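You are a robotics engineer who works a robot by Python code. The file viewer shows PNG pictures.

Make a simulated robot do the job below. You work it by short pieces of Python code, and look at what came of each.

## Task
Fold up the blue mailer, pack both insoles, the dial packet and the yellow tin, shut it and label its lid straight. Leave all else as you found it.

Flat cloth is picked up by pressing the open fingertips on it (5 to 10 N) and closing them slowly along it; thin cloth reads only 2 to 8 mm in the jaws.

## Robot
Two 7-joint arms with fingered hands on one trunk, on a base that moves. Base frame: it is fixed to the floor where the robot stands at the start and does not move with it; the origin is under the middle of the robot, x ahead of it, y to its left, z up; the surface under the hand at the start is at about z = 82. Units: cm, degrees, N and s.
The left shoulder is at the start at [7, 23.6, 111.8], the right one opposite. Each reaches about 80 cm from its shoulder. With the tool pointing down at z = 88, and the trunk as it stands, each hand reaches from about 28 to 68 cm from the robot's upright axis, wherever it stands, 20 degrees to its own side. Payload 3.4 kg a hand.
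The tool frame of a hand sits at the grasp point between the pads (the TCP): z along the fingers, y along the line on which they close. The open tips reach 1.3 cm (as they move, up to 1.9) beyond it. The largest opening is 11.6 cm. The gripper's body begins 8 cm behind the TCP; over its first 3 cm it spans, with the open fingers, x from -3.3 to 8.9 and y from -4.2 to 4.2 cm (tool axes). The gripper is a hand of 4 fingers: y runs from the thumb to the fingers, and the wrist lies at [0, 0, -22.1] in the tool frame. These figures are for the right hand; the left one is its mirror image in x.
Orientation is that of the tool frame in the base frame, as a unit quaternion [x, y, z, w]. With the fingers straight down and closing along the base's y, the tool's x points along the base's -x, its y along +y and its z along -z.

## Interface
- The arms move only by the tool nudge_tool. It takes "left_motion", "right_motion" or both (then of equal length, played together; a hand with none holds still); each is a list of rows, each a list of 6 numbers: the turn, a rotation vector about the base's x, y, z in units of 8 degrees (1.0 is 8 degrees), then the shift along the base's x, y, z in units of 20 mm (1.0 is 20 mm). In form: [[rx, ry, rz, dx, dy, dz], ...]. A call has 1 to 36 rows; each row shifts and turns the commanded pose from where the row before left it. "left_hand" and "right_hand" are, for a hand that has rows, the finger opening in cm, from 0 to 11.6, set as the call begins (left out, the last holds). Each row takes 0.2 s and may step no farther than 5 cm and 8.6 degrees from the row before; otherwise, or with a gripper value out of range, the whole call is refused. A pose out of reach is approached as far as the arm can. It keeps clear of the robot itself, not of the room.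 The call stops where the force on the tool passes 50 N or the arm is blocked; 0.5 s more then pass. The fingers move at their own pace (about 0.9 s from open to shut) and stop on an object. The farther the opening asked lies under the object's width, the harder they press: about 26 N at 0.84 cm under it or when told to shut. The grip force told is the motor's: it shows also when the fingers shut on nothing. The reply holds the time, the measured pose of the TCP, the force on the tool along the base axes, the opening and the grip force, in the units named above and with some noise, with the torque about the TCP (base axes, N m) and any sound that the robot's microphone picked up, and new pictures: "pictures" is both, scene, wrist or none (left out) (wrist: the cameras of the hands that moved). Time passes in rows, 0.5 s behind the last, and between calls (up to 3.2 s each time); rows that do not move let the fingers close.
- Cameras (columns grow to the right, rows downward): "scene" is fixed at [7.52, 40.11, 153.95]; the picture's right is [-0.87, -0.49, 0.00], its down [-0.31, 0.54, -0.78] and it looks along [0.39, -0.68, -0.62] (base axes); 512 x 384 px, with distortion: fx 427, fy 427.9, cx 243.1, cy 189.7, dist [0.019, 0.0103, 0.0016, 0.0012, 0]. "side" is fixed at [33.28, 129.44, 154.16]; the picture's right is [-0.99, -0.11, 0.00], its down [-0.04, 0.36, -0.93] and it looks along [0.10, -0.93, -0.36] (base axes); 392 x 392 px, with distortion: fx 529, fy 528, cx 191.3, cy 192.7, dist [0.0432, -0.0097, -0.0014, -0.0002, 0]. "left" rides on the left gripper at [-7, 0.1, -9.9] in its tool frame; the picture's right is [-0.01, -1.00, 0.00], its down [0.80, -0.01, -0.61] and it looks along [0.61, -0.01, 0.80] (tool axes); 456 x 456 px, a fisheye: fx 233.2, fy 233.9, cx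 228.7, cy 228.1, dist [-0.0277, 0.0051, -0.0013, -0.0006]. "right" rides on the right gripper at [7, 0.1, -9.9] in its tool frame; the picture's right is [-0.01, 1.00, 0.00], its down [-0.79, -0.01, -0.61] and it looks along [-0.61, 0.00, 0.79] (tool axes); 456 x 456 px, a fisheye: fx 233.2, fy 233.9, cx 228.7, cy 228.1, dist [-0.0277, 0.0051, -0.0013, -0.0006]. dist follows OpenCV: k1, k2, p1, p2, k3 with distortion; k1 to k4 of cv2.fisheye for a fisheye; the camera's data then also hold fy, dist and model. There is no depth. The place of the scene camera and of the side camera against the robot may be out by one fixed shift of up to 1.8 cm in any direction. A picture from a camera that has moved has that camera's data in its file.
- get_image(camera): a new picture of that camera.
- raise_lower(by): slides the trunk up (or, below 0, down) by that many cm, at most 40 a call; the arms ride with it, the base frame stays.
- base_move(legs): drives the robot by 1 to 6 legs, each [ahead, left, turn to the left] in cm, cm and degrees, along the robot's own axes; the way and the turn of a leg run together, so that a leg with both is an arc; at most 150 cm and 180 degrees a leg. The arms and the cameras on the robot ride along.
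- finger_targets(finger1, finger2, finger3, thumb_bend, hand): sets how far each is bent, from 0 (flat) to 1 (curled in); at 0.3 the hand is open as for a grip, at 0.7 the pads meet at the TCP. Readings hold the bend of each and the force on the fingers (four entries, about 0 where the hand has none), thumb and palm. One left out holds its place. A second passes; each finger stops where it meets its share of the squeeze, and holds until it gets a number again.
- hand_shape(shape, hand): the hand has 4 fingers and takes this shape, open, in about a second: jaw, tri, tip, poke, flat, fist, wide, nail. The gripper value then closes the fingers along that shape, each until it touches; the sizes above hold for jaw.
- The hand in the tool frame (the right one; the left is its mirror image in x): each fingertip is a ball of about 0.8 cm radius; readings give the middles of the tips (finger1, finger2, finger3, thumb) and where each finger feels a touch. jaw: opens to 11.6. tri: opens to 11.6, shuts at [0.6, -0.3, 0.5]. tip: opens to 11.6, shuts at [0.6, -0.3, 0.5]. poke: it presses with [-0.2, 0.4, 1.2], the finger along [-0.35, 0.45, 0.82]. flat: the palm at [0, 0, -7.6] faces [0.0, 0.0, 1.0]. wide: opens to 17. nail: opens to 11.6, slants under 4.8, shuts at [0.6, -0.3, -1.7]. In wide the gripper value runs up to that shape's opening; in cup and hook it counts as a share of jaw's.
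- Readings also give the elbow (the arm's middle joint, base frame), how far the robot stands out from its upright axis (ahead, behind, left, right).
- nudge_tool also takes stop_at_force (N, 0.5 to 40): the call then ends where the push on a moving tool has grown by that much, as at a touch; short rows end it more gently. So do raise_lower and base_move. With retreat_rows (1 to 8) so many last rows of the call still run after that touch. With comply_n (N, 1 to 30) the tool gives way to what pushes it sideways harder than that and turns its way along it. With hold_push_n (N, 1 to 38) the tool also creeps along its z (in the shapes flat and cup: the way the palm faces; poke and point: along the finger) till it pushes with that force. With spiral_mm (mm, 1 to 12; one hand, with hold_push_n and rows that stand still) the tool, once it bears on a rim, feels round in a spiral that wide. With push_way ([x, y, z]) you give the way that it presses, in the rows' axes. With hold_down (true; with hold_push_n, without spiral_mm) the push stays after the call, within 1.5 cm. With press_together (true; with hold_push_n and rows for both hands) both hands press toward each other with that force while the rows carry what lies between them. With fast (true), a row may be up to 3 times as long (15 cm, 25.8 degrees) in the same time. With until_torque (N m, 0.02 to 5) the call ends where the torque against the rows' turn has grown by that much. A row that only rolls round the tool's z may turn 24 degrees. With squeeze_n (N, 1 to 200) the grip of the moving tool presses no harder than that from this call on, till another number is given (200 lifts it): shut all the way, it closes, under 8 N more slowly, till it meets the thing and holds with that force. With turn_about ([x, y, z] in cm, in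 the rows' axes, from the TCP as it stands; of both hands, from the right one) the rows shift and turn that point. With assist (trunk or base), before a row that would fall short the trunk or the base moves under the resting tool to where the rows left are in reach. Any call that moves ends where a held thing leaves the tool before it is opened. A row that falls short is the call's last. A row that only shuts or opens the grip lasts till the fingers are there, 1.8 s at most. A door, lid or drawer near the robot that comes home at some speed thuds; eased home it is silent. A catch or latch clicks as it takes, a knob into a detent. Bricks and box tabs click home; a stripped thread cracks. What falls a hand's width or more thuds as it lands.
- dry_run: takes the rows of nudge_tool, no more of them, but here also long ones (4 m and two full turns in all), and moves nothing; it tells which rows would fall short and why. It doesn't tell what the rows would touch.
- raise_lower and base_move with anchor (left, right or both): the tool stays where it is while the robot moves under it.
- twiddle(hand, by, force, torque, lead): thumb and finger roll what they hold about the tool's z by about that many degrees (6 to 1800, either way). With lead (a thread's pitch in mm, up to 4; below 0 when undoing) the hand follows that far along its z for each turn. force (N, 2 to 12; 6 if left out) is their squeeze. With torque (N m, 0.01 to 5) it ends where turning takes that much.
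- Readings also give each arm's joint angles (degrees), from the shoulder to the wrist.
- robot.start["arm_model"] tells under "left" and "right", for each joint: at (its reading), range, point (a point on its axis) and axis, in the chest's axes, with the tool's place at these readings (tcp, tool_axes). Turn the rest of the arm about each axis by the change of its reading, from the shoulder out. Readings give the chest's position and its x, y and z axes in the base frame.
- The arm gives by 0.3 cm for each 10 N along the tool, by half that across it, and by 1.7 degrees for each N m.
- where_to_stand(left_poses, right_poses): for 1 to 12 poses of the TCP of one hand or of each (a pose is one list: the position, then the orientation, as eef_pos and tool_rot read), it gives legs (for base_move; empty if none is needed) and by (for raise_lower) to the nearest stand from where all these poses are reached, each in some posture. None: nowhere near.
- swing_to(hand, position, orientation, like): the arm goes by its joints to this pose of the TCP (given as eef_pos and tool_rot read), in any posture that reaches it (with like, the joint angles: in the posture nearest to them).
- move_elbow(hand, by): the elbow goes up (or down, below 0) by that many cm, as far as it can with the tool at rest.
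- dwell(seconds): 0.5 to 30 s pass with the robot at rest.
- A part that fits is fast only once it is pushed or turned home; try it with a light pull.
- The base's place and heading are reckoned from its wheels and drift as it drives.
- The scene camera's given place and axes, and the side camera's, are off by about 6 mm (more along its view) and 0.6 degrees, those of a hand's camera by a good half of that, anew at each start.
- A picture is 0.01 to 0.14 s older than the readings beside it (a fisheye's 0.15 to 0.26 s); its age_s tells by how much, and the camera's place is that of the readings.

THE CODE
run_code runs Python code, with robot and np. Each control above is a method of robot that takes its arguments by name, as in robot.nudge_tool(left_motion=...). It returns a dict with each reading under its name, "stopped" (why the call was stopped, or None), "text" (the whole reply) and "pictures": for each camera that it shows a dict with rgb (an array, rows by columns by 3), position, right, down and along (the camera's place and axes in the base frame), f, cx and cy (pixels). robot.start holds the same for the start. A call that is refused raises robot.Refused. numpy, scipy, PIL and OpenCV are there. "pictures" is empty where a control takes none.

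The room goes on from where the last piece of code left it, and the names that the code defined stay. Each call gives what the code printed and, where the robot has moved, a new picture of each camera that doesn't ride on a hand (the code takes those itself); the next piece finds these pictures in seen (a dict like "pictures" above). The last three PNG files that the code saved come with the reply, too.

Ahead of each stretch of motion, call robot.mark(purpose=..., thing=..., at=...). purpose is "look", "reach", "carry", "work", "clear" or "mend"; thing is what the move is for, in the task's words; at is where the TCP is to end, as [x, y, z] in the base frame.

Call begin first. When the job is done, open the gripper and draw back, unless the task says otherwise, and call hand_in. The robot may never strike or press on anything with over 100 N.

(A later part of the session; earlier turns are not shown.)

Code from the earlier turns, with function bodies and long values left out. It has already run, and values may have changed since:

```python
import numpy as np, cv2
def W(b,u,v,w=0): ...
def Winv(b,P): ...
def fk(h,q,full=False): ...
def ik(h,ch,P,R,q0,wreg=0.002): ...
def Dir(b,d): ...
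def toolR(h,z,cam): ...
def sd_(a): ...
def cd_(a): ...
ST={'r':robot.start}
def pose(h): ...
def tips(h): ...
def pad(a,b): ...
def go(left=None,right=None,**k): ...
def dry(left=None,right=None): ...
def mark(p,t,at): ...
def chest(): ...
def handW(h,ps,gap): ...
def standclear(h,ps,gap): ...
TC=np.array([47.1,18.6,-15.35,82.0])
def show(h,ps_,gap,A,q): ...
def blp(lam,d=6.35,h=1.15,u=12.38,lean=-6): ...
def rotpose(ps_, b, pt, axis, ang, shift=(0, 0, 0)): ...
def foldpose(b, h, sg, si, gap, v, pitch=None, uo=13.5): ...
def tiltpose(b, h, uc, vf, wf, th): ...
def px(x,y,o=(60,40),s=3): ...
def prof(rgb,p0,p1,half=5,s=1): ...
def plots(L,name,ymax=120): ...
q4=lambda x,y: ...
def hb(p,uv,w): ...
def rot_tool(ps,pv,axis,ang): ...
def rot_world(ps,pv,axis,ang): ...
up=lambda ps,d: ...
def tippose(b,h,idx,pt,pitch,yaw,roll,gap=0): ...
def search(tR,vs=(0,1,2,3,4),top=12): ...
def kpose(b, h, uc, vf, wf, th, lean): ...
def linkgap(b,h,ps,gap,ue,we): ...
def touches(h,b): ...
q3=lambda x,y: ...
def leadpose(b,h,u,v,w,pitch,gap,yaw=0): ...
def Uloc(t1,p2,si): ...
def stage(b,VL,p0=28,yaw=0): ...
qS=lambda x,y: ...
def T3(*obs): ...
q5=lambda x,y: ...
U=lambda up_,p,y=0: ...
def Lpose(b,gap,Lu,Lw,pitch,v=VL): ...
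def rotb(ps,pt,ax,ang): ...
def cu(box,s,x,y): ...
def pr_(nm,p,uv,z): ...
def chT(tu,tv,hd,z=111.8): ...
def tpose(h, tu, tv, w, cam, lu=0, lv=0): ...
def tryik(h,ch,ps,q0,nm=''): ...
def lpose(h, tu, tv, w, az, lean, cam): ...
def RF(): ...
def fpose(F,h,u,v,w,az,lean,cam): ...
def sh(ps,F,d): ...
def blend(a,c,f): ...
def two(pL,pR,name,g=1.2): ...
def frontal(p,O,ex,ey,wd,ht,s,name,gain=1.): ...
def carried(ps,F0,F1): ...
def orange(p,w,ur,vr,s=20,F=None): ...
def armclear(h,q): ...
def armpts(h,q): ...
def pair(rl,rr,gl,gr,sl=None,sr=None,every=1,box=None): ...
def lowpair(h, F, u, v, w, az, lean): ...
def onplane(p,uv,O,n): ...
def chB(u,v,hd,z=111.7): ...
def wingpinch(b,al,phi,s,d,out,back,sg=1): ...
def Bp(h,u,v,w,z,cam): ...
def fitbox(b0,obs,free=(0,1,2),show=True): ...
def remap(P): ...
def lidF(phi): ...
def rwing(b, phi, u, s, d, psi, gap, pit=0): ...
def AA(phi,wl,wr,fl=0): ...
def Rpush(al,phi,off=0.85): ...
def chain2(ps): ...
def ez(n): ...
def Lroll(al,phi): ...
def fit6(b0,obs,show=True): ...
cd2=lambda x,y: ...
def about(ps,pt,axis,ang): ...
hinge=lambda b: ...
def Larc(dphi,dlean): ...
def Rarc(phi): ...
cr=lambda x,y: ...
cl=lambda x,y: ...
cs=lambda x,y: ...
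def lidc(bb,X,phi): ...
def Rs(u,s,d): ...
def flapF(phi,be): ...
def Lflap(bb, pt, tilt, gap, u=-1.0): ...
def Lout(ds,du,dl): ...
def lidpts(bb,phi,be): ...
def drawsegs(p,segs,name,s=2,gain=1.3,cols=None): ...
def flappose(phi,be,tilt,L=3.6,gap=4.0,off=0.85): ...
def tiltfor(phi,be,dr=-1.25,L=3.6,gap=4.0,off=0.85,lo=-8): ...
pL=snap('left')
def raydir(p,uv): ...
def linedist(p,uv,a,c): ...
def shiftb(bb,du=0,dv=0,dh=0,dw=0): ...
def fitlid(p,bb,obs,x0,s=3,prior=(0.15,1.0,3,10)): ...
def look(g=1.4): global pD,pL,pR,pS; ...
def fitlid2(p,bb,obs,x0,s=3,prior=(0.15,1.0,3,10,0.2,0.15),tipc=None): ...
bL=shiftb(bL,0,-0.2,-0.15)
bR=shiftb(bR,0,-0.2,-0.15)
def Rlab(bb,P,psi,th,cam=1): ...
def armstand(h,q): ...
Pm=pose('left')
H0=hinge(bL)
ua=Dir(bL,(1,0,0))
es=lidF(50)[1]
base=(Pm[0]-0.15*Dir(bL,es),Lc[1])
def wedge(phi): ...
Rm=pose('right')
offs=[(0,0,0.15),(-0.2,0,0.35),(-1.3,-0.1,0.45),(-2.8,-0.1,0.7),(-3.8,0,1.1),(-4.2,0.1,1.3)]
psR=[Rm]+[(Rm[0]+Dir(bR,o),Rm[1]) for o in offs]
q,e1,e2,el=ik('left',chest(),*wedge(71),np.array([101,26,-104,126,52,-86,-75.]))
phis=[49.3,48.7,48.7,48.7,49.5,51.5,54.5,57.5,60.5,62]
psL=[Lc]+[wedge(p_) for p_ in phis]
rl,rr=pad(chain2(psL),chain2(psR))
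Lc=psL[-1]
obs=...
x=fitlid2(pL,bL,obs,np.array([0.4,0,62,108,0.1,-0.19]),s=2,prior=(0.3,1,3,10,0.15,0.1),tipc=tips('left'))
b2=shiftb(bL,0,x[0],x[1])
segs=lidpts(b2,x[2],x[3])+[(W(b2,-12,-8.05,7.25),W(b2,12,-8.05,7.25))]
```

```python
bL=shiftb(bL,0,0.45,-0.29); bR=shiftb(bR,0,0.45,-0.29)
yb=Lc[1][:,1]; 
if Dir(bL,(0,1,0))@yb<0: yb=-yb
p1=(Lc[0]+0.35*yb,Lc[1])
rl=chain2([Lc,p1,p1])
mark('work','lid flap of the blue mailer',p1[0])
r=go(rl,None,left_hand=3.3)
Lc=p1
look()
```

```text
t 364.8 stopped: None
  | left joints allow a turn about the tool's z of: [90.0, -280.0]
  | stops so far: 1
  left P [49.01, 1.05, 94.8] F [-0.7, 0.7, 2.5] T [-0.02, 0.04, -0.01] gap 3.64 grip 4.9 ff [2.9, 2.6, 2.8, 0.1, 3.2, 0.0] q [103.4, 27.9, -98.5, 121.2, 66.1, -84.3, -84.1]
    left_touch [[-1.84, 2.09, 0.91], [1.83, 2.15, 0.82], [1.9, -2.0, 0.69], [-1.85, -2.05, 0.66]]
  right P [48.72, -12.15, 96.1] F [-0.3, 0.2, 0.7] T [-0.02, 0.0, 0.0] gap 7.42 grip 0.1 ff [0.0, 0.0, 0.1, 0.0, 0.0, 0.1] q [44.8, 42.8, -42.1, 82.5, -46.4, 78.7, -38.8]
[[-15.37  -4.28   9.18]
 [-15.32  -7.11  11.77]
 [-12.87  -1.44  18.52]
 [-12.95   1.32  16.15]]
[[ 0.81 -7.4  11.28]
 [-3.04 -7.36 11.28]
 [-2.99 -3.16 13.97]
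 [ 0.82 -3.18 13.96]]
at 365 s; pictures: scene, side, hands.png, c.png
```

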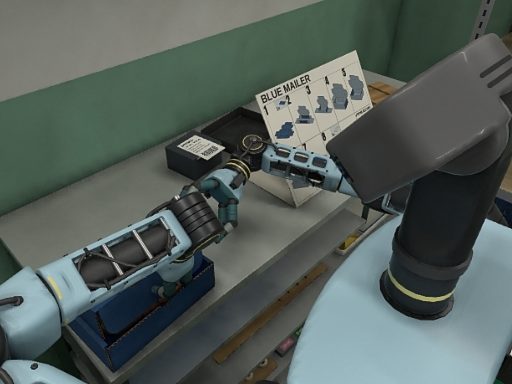

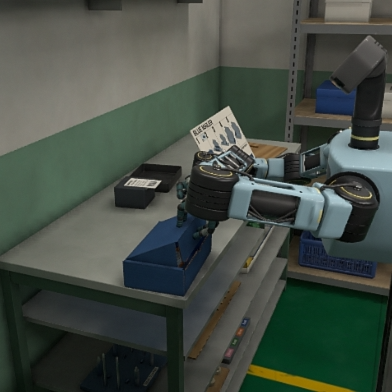

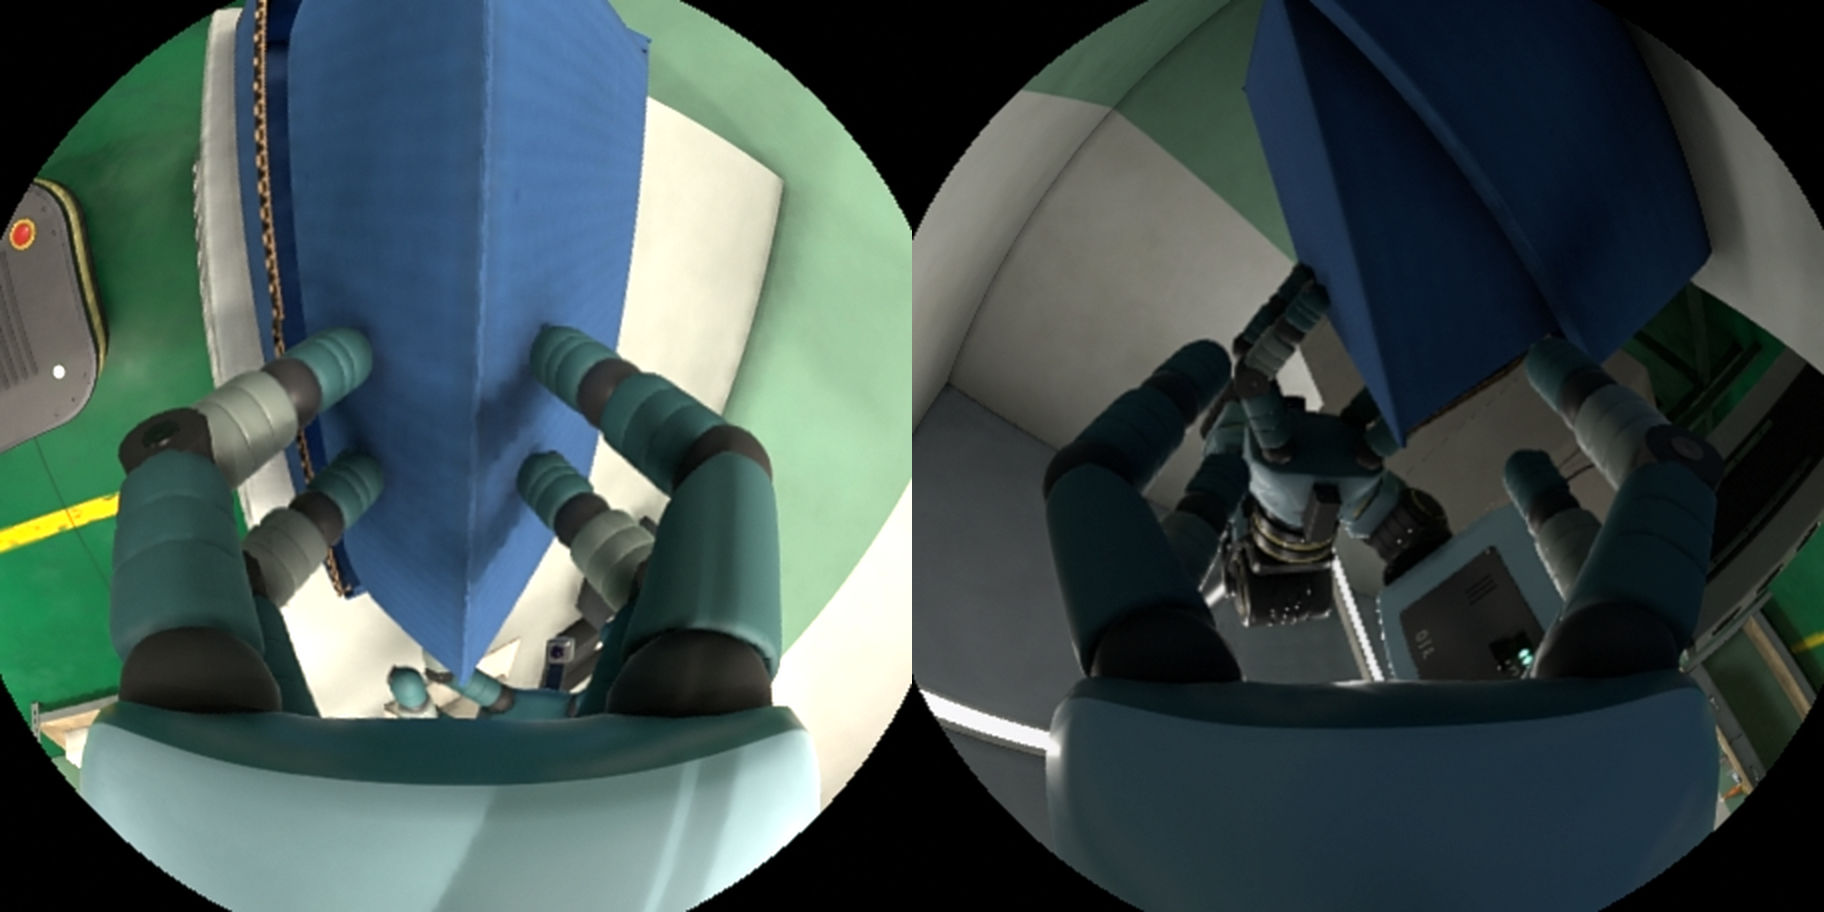

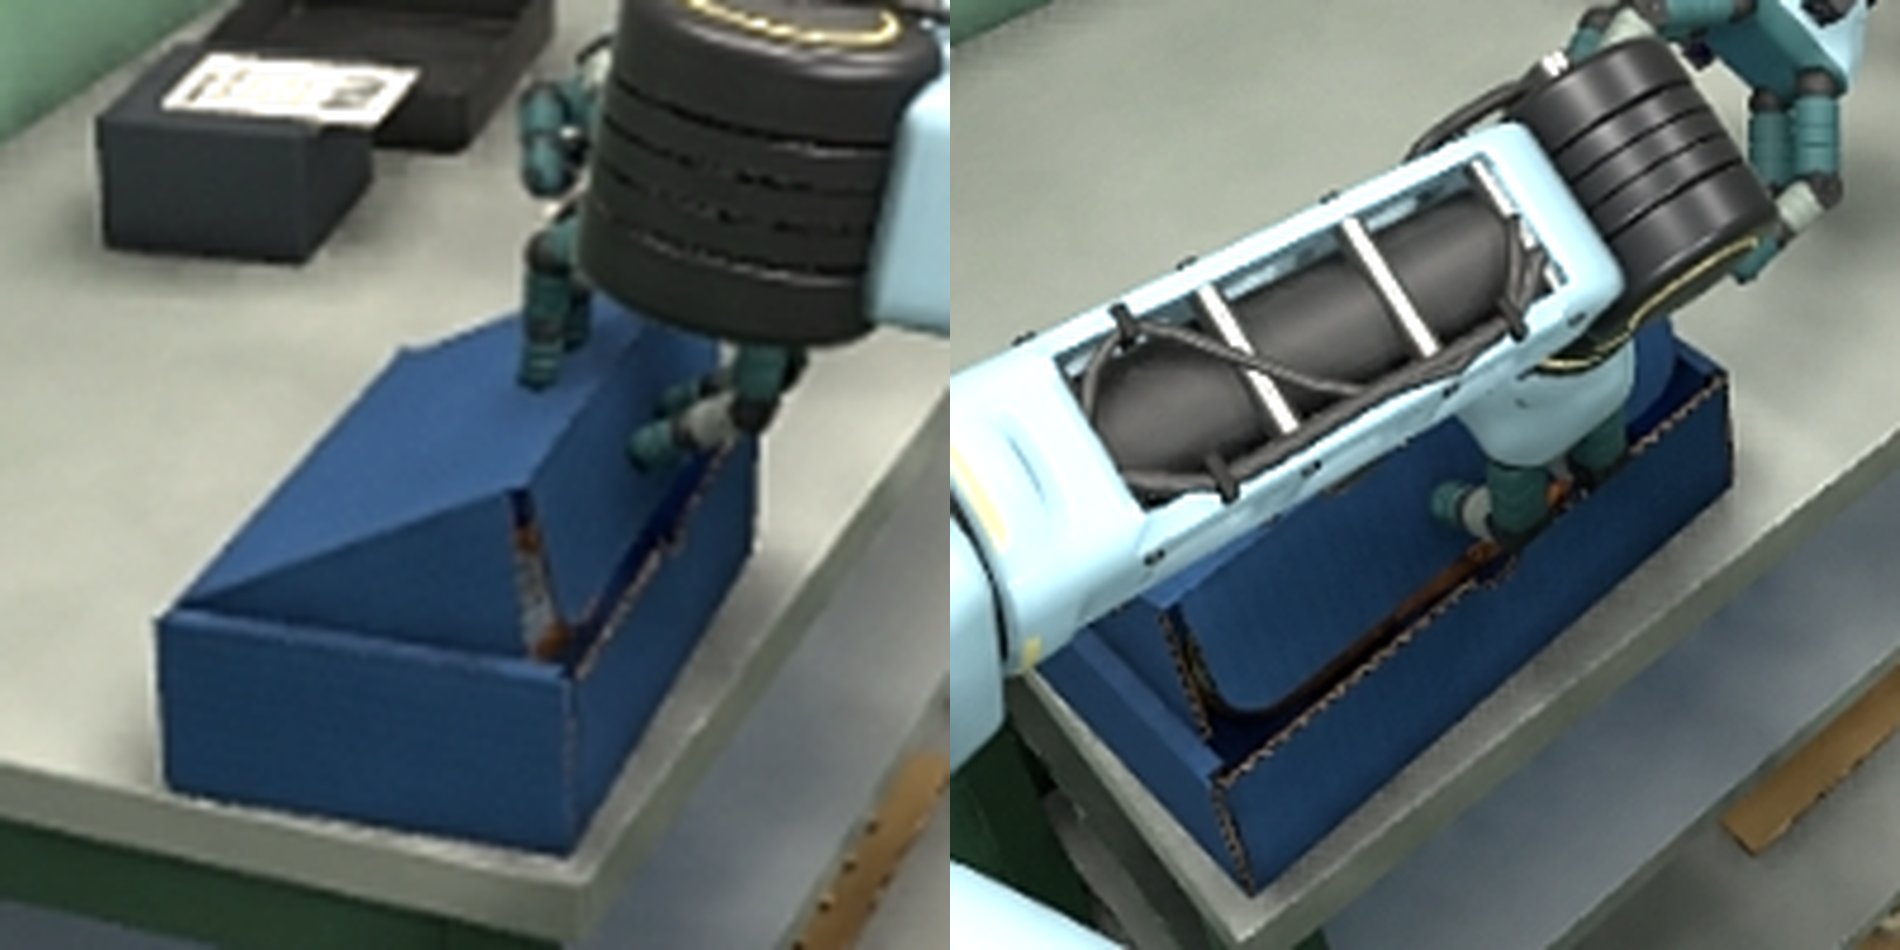

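```python
H0=hinge(bL); ua=Dir(bL,(1,0,0))
psL=[Lc]+[about(Lc,H0,ua,-a) for a in (1.5,3.8,6.1,8.2,9.3)]
mark('work','lid of the blue mailer',psL[-1][0])
r=go(chain2(psL),None,stop_at_force=6)
Lc=psL[-1]
look()
```

```text
t 366.5 stopped: None
  | left joints allow a turn about the tool's z of: [130.0, -320.0]
  | stops so far: 1
  left P [48.31, 1.14, 92.82] F [0.4, 0.8, 1.6] T [0.02, 0.02, 0.01] gap 3.65 grip 4.8 ff [2.5, 1.9, 2.6, 0.1, 3.0, 0.1] q [101.7, 26.3, -104.3, 127.6, 51.6, -86.1, -73.6]
    left_touch [[-1.89, 1.96, 0.85], [1.87, 1.92, 0.78], [1.9, -1.87, 0.75], [-1.92, -1.94, 0.69]]
  right P [48.74, -12.13, 96.1] F [-0.6, 0.5, -0.4] T [0.0, -0.04, 0.01] gap 7.42 grip 0.1 ff [0.1, 0.0, 0.0, 0.0, 0.0, 0.1] q [44.8, 42.8, -42.1, 82.5, -46.4, 78.7, -38.8]
[[-15.34  -4.27   9.18]
 [-15.29  -7.1   11.77]
 [-12.85  -1.42  18.52]
 [-12.93   1.33  16.15]]
[[ 0.78 -7.77  9.09]
 [-3.07 -7.73  9.05]
 [-3.05 -4.04 12.35]
 [ 0.76 -4.07 12.34]]
at 366 s; pictures: scene, side, hands.png, c.png
```

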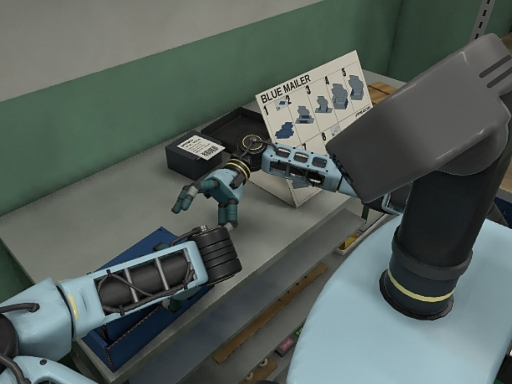

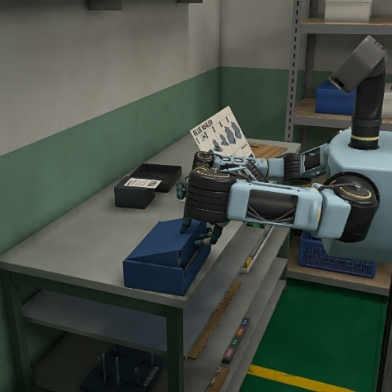

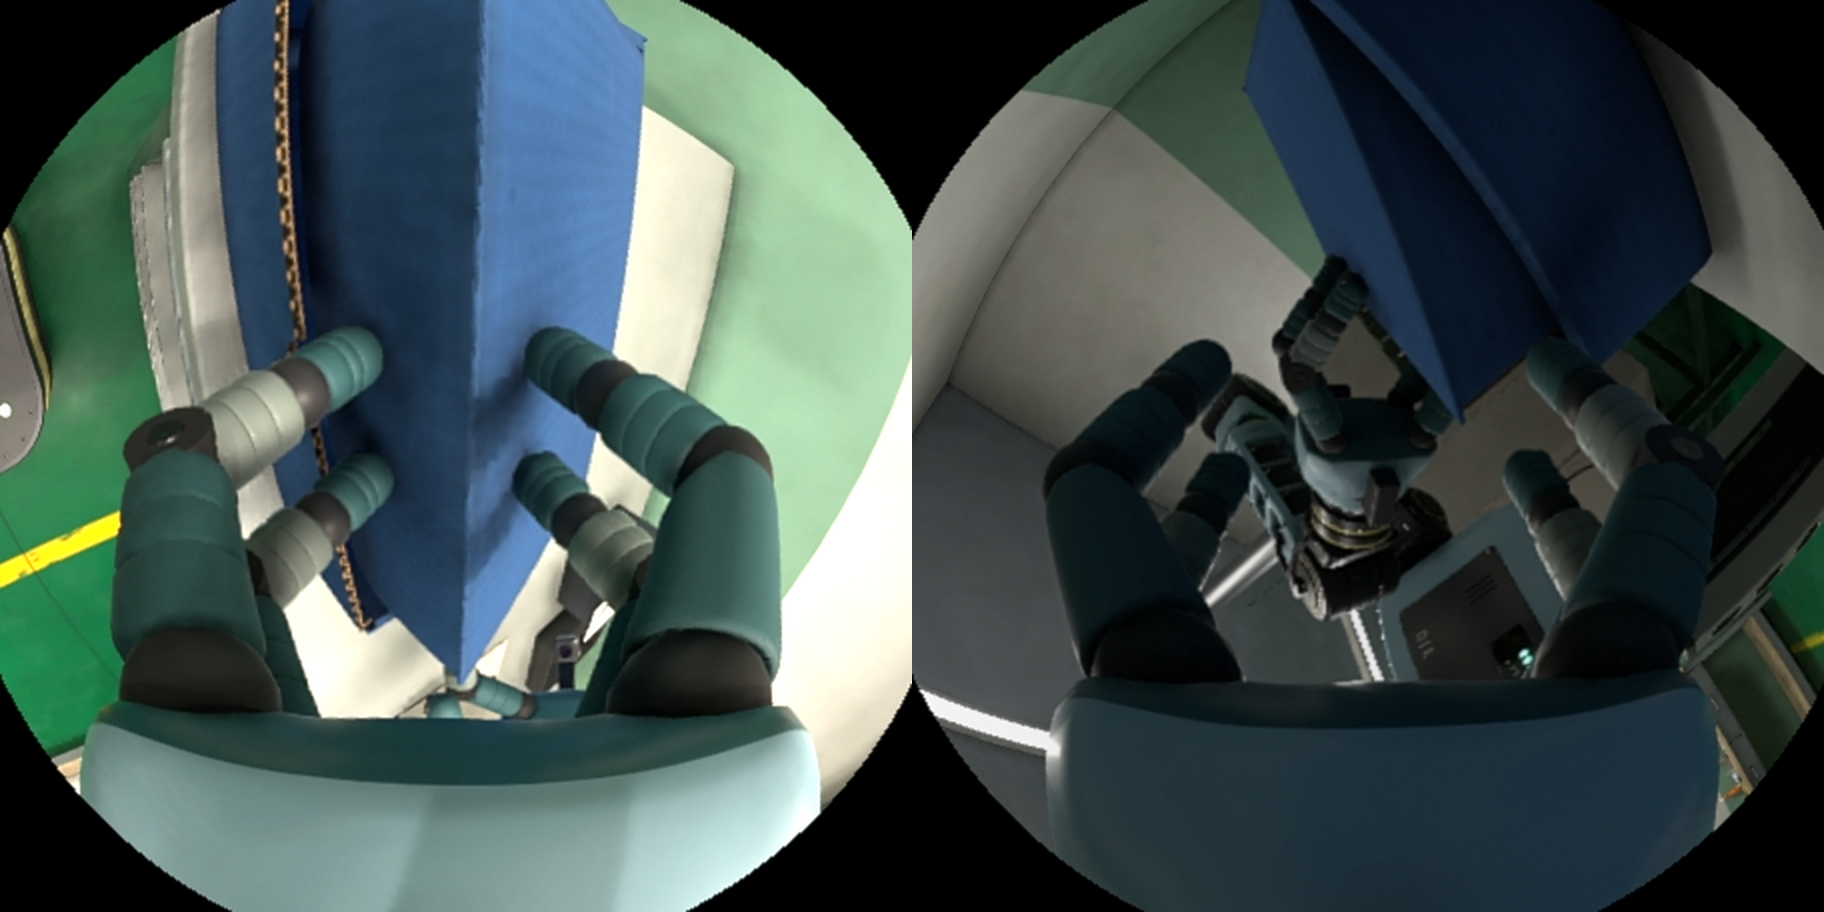

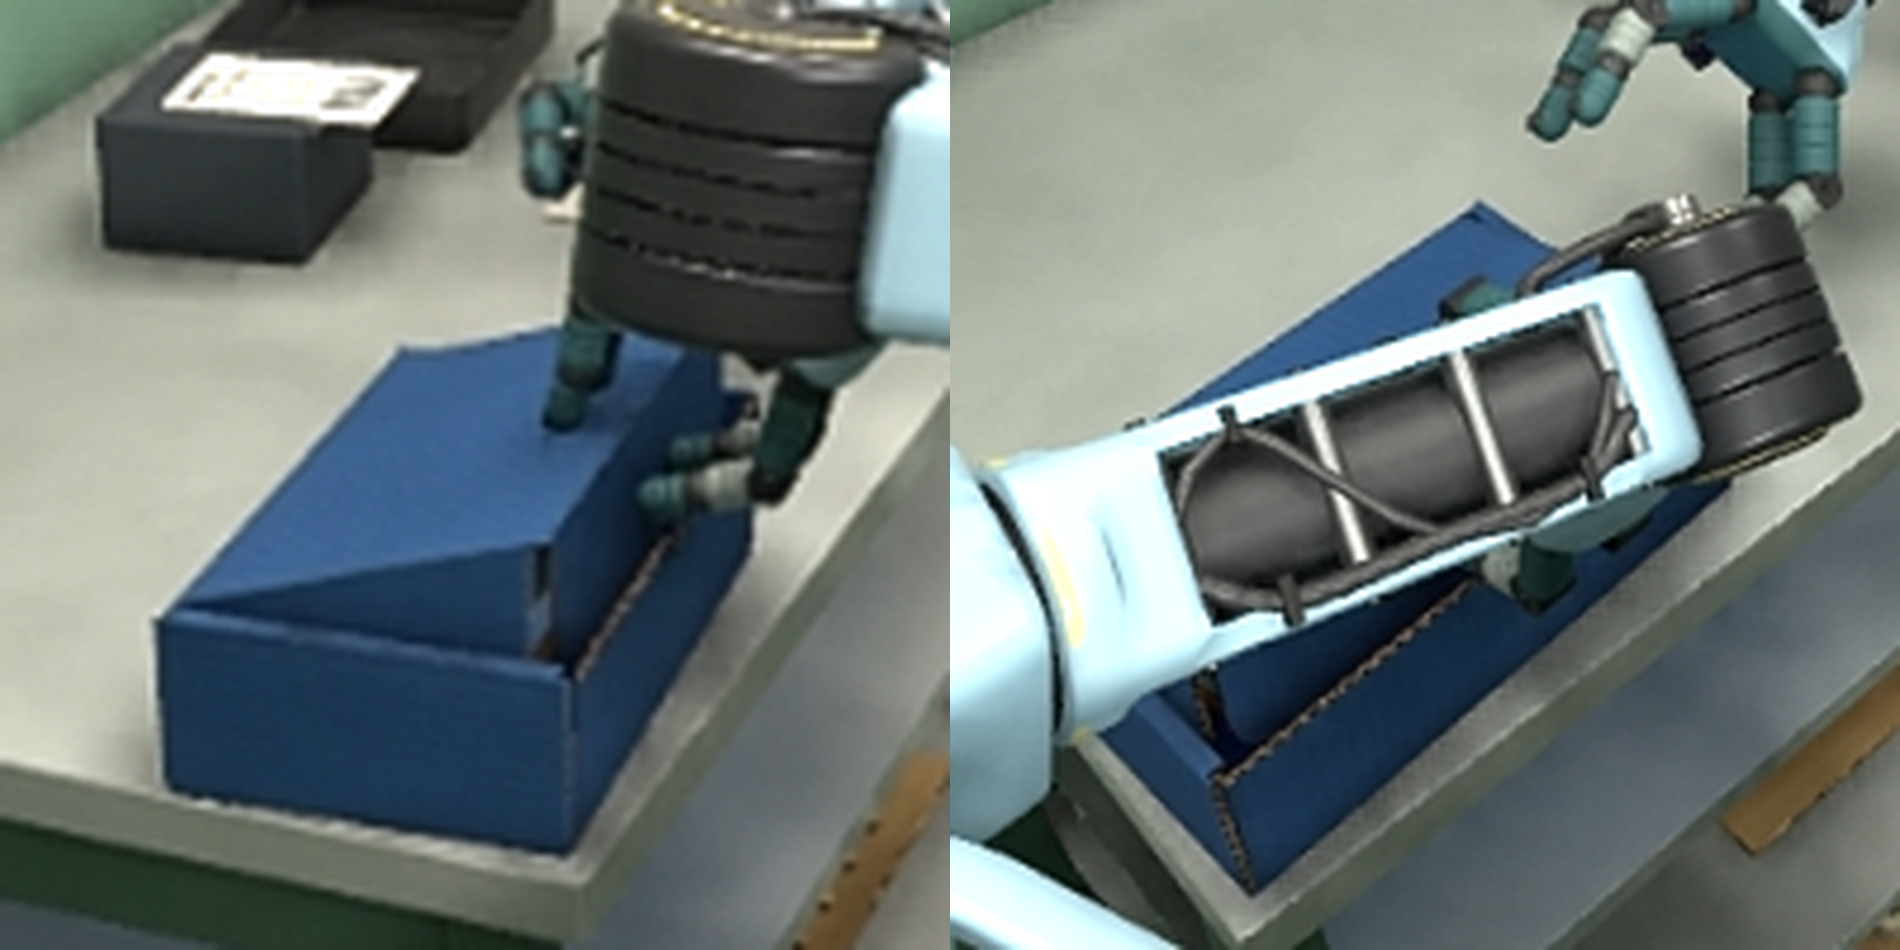

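```python
def Lrear(phi,s,tilt,gap=4.0,d=-0.95,u=-1.15):
    H_,es,ed=lidF(phi); pr=H_+s*es+d*ed; yb=np.array([0,cd_(tilt),sd_(tilt)])
    return Lflap(bL,pr-(gap+1.6)*yb,tilt,gap,u)
z_=Winv(bL,Lc[0]+Lc[1][:,2])-Winv(bL,Lc[0]); t0=np.degrees(np.arctan2(z_[1],-z_[2])); print(t0)
seq=[(72.3,13.15,t0-4),(73.5,13.05,t0-11.5),(76,12.92,t0-19),(79,12.8,t0-26.5),(82.5,12.65,t0-34),(85.5,12.5,2.0),(88,12.45,0),(89.7,12.45,0),(91,12.45,0),(92,12.45,0),(93,12.45,0),(94,12.45,0),(95,12.45,0)]
psL=[Lc]+[Lrear(*s) for s in seq]
for s,ps_ in zip(seq,psL[1:]):
    X,r_,N=handW('left',ps_,4.0); Y=Winv(bL,X); d=np.hypot(Y[:,1]+8.05,Y[:,2]-7.25)-r_; k=d.argmin()
    T=np.array([ps_[0]+ps_[1]@np.array([0,sg*2.8,0.48]) for sg in (1,-1)])
    print(np.round(s,1),'to wall top %.2f'%d[k],N[k],Winv(bL,T).round(2).tolist(),lidc(bL,T[0],s[0]).round(2))
rl=chain2(psL); print(np.array(rl).round(2)); print(robot.dry_run(left_motion=rl)['text'])
```

```text
41.799378771385946
[72.3 13.2 37.8] to wall top 0.81 tip [[-1.15, -8.41, 8.82], [-1.15, -3.99, 12.25]] [-1.15 16.32  3.67]
[73.5 13.  30.3] to wall top 1.25 tip [[-1.15, -8.83, 9.14], [-1.15, -3.99, 11.97]] [-1.15 16.88  3.13]
[76.  12.9 22.8] to wall top 1.50 tip [[-1.15, -9.22, 9.23], [-1.15, -4.06, 11.4]] [-1.15 17.4   2.4 ]
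[79.  12.8 15.3] to wall top 1.69 tip [[-1.15, -9.54, 9.25], [-1.15, -4.13, 10.72]] [-1.15 17.82  1.53]
[82.5 12.6  7.8] to wall top 1.75 tip [[-1.15, -9.72, 9.18], [-1.15, -4.17, 9.94]] [-1.15 18.05  0.53]
[85.5 12.5  2. ] to wall top 1.69 tip [[-1.15, -9.73, 9.08], [-1.15, -4.14, 9.28]] [-1.15 18.06 -0.32]
[88.  12.4  0. ] to wall top 1.46 tip [[-1.15, -9.76, 8.73], [-1.15, -4.16, 8.73]] [-1.15 18.05 -0.75]
[89.7 12.4  0. ] to wall top 1.27 tip [[-1.15, -9.79, 8.37], [-1.15, -4.19, 8.37]] [-1.15 18.05 -0.92]
[91.  12.4  0. ] to wall top 1.15 tip [[-1.15, -9.81, 8.08], [-1.15, -4.21, 8.08]] [-1.15 18.05 -1.05]
[92.  12.4  0. ] to wall top 1.08 tip [[-1.15, -9.83, 7.86], [-1.15, -4.23, 7.86]] [-1.15 18.05 -1.15]
[93.  12.4  0. ] to wall top 1.03 tip [[-1.15, -9.83, 7.65], [-1.15, -4.23, 7.65]] [-1.15 18.04 -1.24]
[94.  12.4  0. ] to wall top 0.99 tip [[-1.15, -9.84, 7.43], [-1.15, -4.24, 7.43]] [-1.15 18.04 -1.34]
[95.  12.4  0. ] to wall top 0.99 tip [[-1.15, -9.84, 7.21], [-1.15, -4.24, 7.21]] [-1.15 18.03 -1.44]
[[ 0.12  0.49 -0.05 -0.26  0.01  0.01]
 [ 0.21  0.91 -0.   -0.08  0.02  0.03]
 [ 0.21  0.91 -0.   -0.08  0.02 -0.11]
 [ 0.21  0.91  0.   -0.07  0.02 -0.15]
 [ 0.21  0.91  0.   -0.02  0.01 -0.21]
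 [ 0.16  0.71  0.    0.03 -0.01 -0.19]
 [ 0.06  0.24 -0.   -0.    0.   -0.22]
 [ 0.    0.    0.   -0.02  0.   -0.18]
 [ 0.    0.    0.   -0.01  0.   -0.14]
 [ 0.    0.    0.   -0.01  0.   -0.11]
 [ 0.    0.    0.   -0.    0.   -0.11]
 [ 0.    0.    0.   -0.    0.   -0.11]
 [ 0.    0.    0.    0.   -0.   -0.11]]
every row is in reach
left fingertips at the last pose, as now bent (base frame): [[45.5, 3.8, 89.0], [44.7, 0.1, 89.0], [49.4, -1.0, 89.1], [50.3, 2.7, 89.1]]
at 366 s; pictures: scene, side
```

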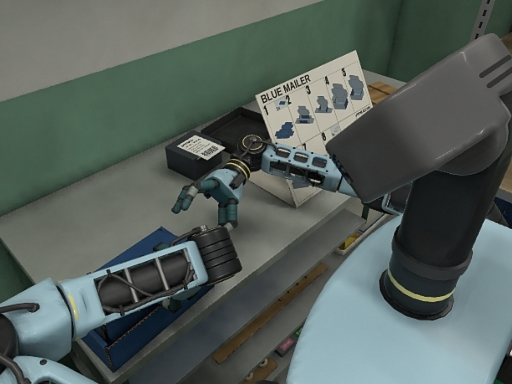

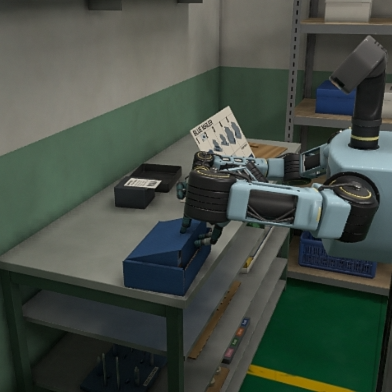

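```python
mark('work','lid of the blue mailer',psL[-4][0])
r=go(rl,None,left_hand=4.0,stop_at_force=8)
look()
```

```text
t 369.4 stopped: stopped in row 12 (left hand): the force on the tool changed by as much as was asked; the commanded pose now lies on the row's line, as far along as the tool got
  | left joints allow a turn about the tool's z of: [60.0, -280.0]
  | stops so far: 1
  | stopped in row 12 (left hand): the force on the tool changed by as much as was asked; the commanded pose now lies on the row's line, as far along as the tool got
  left P [47.38, 1.4, 90.5] F [-0.3, -0.1, 3.5] T [-0.08, -0.06, 0.03] gap 3.8 grip 0.1 ff [0.0, 0.0, 3.0, 0.0, 0.0, 0.0] q [96.0, 24.2, -94.5, 99.1, 94.5, -86.7, -105.5]
    left_touch [None, None, [1.72, -2.8, 1.24], None]
  right P [48.74, -12.16, 96.1] F [-0.2, 0.0, 0.1] T [-0.02, 0.0, -0.02] gap 7.42 grip 0.1 ff [0.1, 0.0, 0.0, 0.0, 0.0, 0.0] q [45.1, 42.9, -42.0, 82.8, -46.3, 78.6, -38.4]
[[-15.37  -4.26   9.18]
 [-15.32  -7.09  11.77]
 [-12.88  -1.41  18.52]
 [-12.95   1.34  16.15]]
[[ 0.8  -9.7   8.25]
 [-3.02 -9.65  8.28]
 [-2.98 -4.43  8.38]
 [ 0.8  -4.63  8.4 ]]
at 369 s; pictures: scene, side, hands.png, c.png
```

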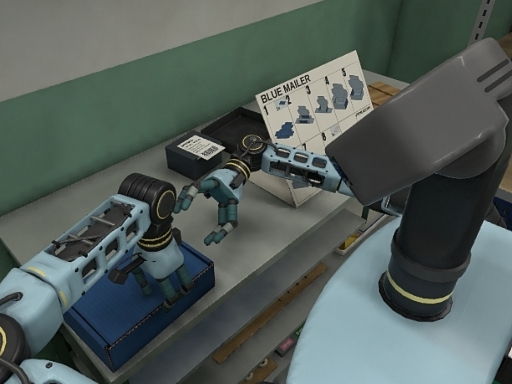

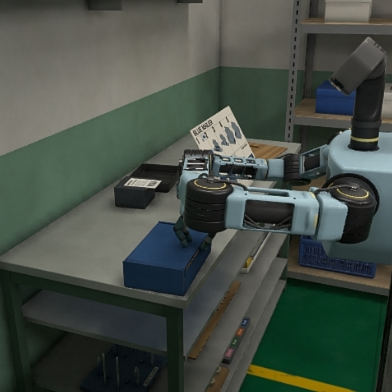

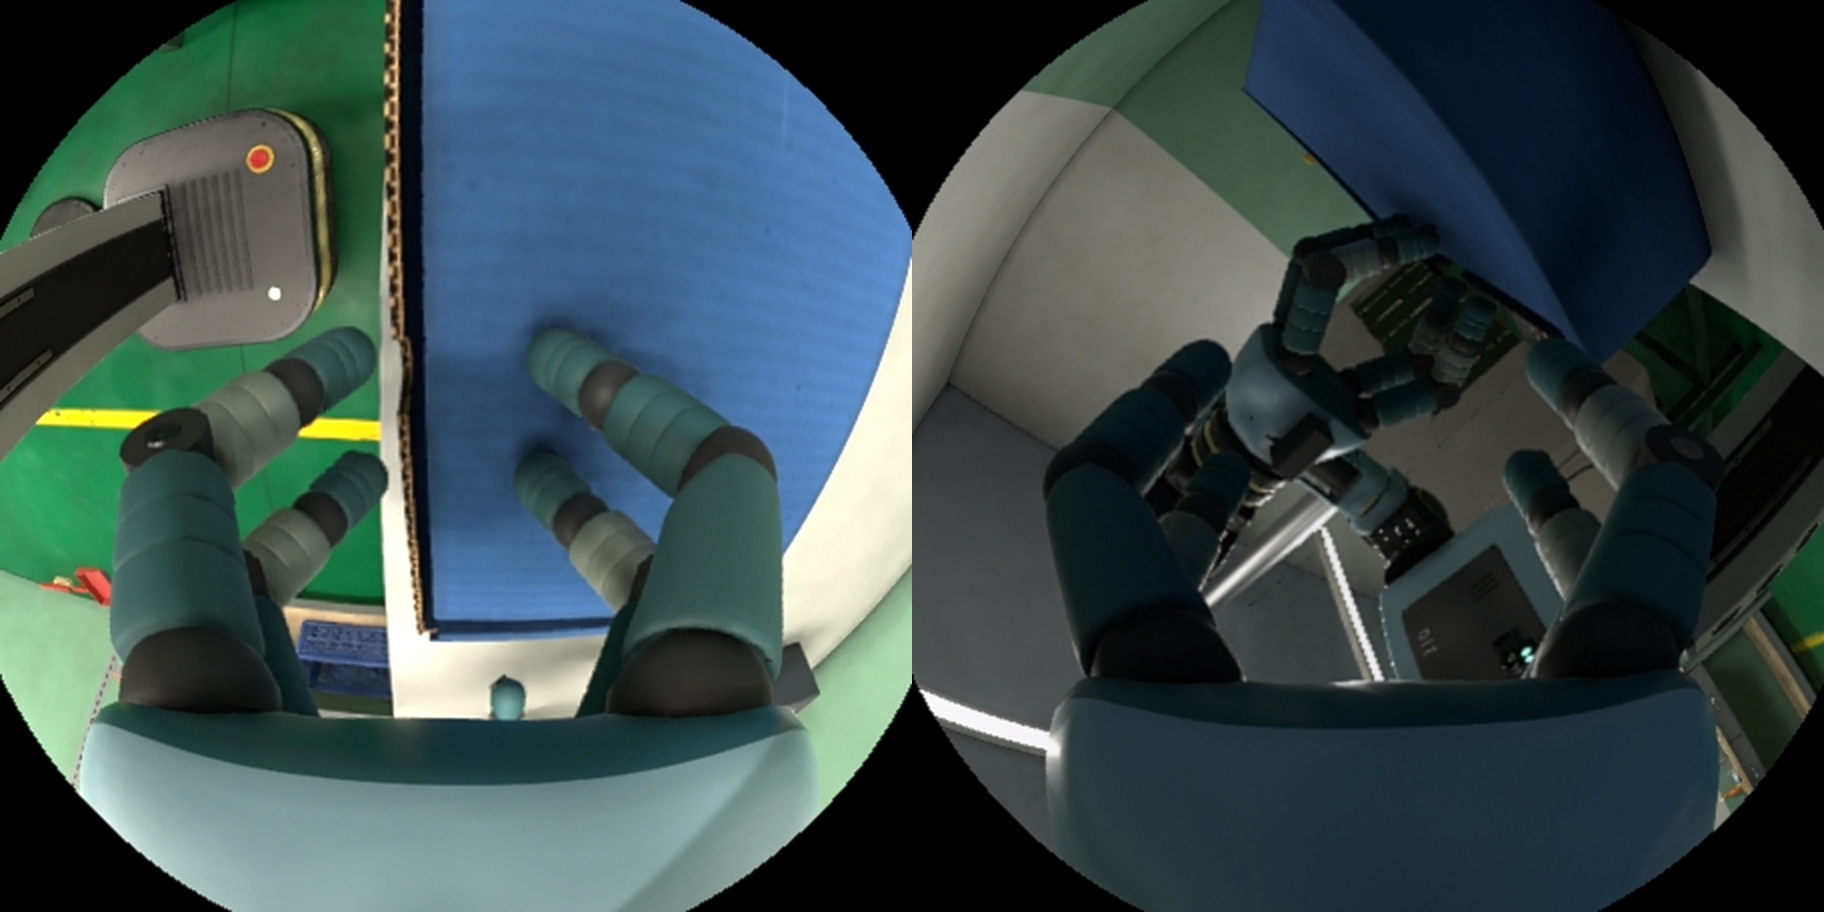

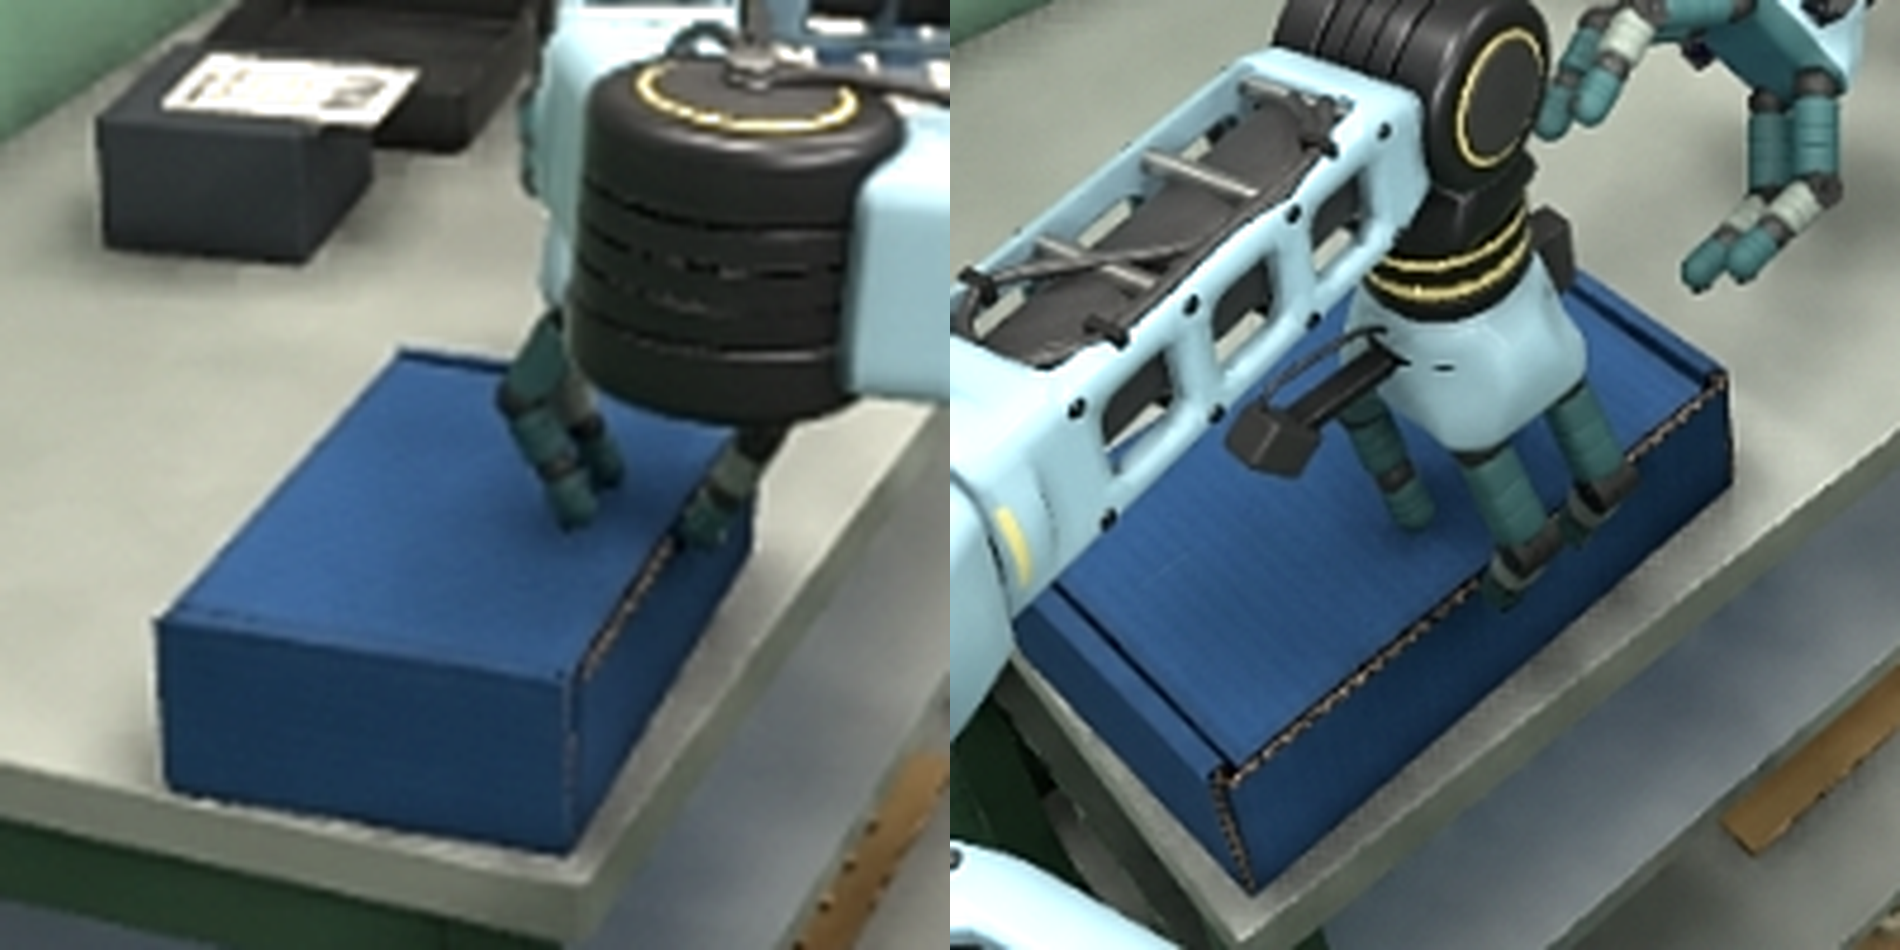

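```python
def fkW(h,q):
    T,Rt=fk(h,q)[:2]; c_=chest(); return c_[1]@T+c_[0],c_[1]@Rt
qR=np.array(ST['r']['right_joint angles']); print(fkW('right',qR)[0],pose('right')[0])
G0=Rlab(bR,(-41.3,19.8,7.3),15,12)
preR=Rlab(bR,(-39.7,13.6,10.5),15,15)
qP,e1,e2,el=ik('right',chest(),*preR,np.array([38,42,-44,86,-18,-41,76.])); print(qP.round(0),e1,e2,Winv(bR,el).round(0))
for f in np.linspace(0,1,13):
    q=qR+(qP-qR)*f; ps_=fkW('right',q); X,r_,N=handW('right',ps_,7.4); Y=Winv(bR,X)
    dbox=np.linalg.norm(np.maximum(np.abs(Y-np.array([0,0,3.75]))-np.array([12.5,8.4,3.75]),0),axis=1)-r_
    ddis=np.linalg.norm(np.maximum(np.abs(Y-np.array([-42.4,27,3.7]))-np.array([6,8.5,3.7]),0),axis=1)-r_
    print(round(f,2),Winv(bR,ps_[0]).round(1),'stand',standclear('right',ps_,7.4),armstand('right',q),'table %.1f box %.1f disp %.1f'%((Y[:,2]-r_).min(),dbox.min(),ddis.min()))
```

```text
[ 48.54434181 -12.05253353  96.2988096 ] [ 48.74 -12.16  96.1 ]
[ 32.  55. -42. 105.  -8. -54.  74.] 0.0003926661775565664 0.0003832654180365142 [-50. -33.  16.]
0.0 [-14.5  -2.9  14.2] stand (4.9, 'wrist') (np.float64(5.0), np.float64(11.2)) table 8.5 box 2.6 disp 15.2
0.08 [-13.7   0.   15.7] stand (5.0, 'wrist') (np.float64(5.2), np.float64(11.1)) table 9.5 box 3.3 disp 15.6
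0.17 [-13.7   3.   17.2] stand (5.2, 'wrist') (np.float64(5.5), np.float64(10.9)) table 9.3 box 5.0 disp 15.9
0.25 [-14.5   6.   18.4] stand (5.4, 'wrist') (np.float64(5.7), np.float64(11.2)) table 9.2 box 6.8 disp 16.0
0.33 [-15.9   8.8  19.3] stand (5.7, 'wrist') (np.float64(6.0), np.float64(11.1)) table 9.3 box 8.7 disp 16.2
0.42 [-17.9  11.3  19.8] stand (6.0, 'wrist') (np.float64(6.4), np.float64(10.9)) table 9.4 box 10.4 disp 15.2
0.5 [-20.4  13.5  19.8] stand (6.3, 'wrist') (np.float64(6.7), np.float64(10.8)) table 9.7 box 11.6 disp 12.7
0.58 [-23.3  15.2  19.3] stand (6.6, 'wrist') (np.float64(7.1), np.float64(10.7)) table 10.2 box 11.7 disp 10.3
0.67 [-26.5  16.3  18.2] stand (6.9, 'wrist') (np.float64(7.4), np.float64(10.9)) table 10.6 box 12.1 disp 8.2
0.75 [-29.9  16.7  16.7] stand (7.3, 'wrist') (np.float64(7.8), np.float64(10.8)) table 9.8 box 12.7 disp 5.9
0.83 [-33.3  16.4  14.9] stand (6.7, 'dbox') (np.float64(8.2), np.float64(10.7)) table 8.1 box 13.6 disp 3.4
0.92 [-36.6  15.4  12.7] stand (4.9, 'dbox') (np.float64(8.7), np.float64(10.7)) table 6.5 box 14.9 disp 2.7
1.0 [-39.7  13.6  10.5] stand (3.1, 'dbox') (np.float64(9.2), np.float64(10.6)) table 5.0 box 16.4 disp 4.3
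at 369 s; pictures: none, as the robot has not moved
```

```python
Lm=pose('left')
def Lvert(u,v,w,bb=None): 
    bb=bb or bL
    return W(bb,u,v,w),toolR('left',np.array([0,0,-1.]),Dir(bb,(1,0,0)))
P0=Winv(bL,Lm[0]); print(P0)
pts=[(P0[0],P0[1],P0[2]+0.6),(P0[0],P0[1]+0.2,P0[2]+2.2),(-1.3,-5.5,14),(-1.5,-3.0,17),(-1.7,0,19),(-1.8,2.2,19.8),(-1.9,3.0,20)]
psL=[Lm]+[Lvert(*p_) for p_ in pts]
rl=chain2(psL); print(robot.dry_run(left_motion=rl)['text'])
mark('clear','lid of the blue mailer',psL[-1][0])
r=go(rl,None)
Lc=psL[-1]
look(1.2)
```

```text
[-1.09411881 -7.15727196  8.69259351]
every row is in reach
left fingertips at the last pose, as now bent (base frame): [[55.1, 0.8, 101.4], [54.3, -2.9, 101.4], [59.2, -4.1, 101.3], [60.1, -0.4, 101.4]]
t 371.4 stopped: None
  | left joints allow a turn about the tool's z of: [40.0, -320.0]
  | stops so far: 1
  left P [57.17, -1.82, 101.7] F [0.2, -0.2, 0.1] T [-0.01, 0.02, -0.02] gap 3.98 grip 0.0 ff [0.1, 0.1, 0.1, 0.1, 0.0, 0.0] q [103.9, 7.2, -88.6, 57.7, 100.5, -100.4, -129.0]
  right P [48.72, -12.18, 96.1] F [0.4, -0.5, 0.4] T [-0.01, 0.06, 0.03] gap 7.42 grip 0.0 ff [0.0, 0.1, 0.0, 0.0, 0.1, 0.0] q [44.9, 43.0, -42.0, 82.9, -46.3, 78.6, -38.5]
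[[-15.39  -4.28   9.18]
 [-15.35  -7.11  11.78]
 [-12.9   -1.42  18.52]
 [-12.98   1.33  16.14]]
[[-0.12  0.45 19.56]
 [-3.92  0.3  19.4 ]
 [-3.95  5.91 19.41]
 [-0.06  5.94 19.35]]
at 371 s; pictures: scene, side, hands.png, c.png
```

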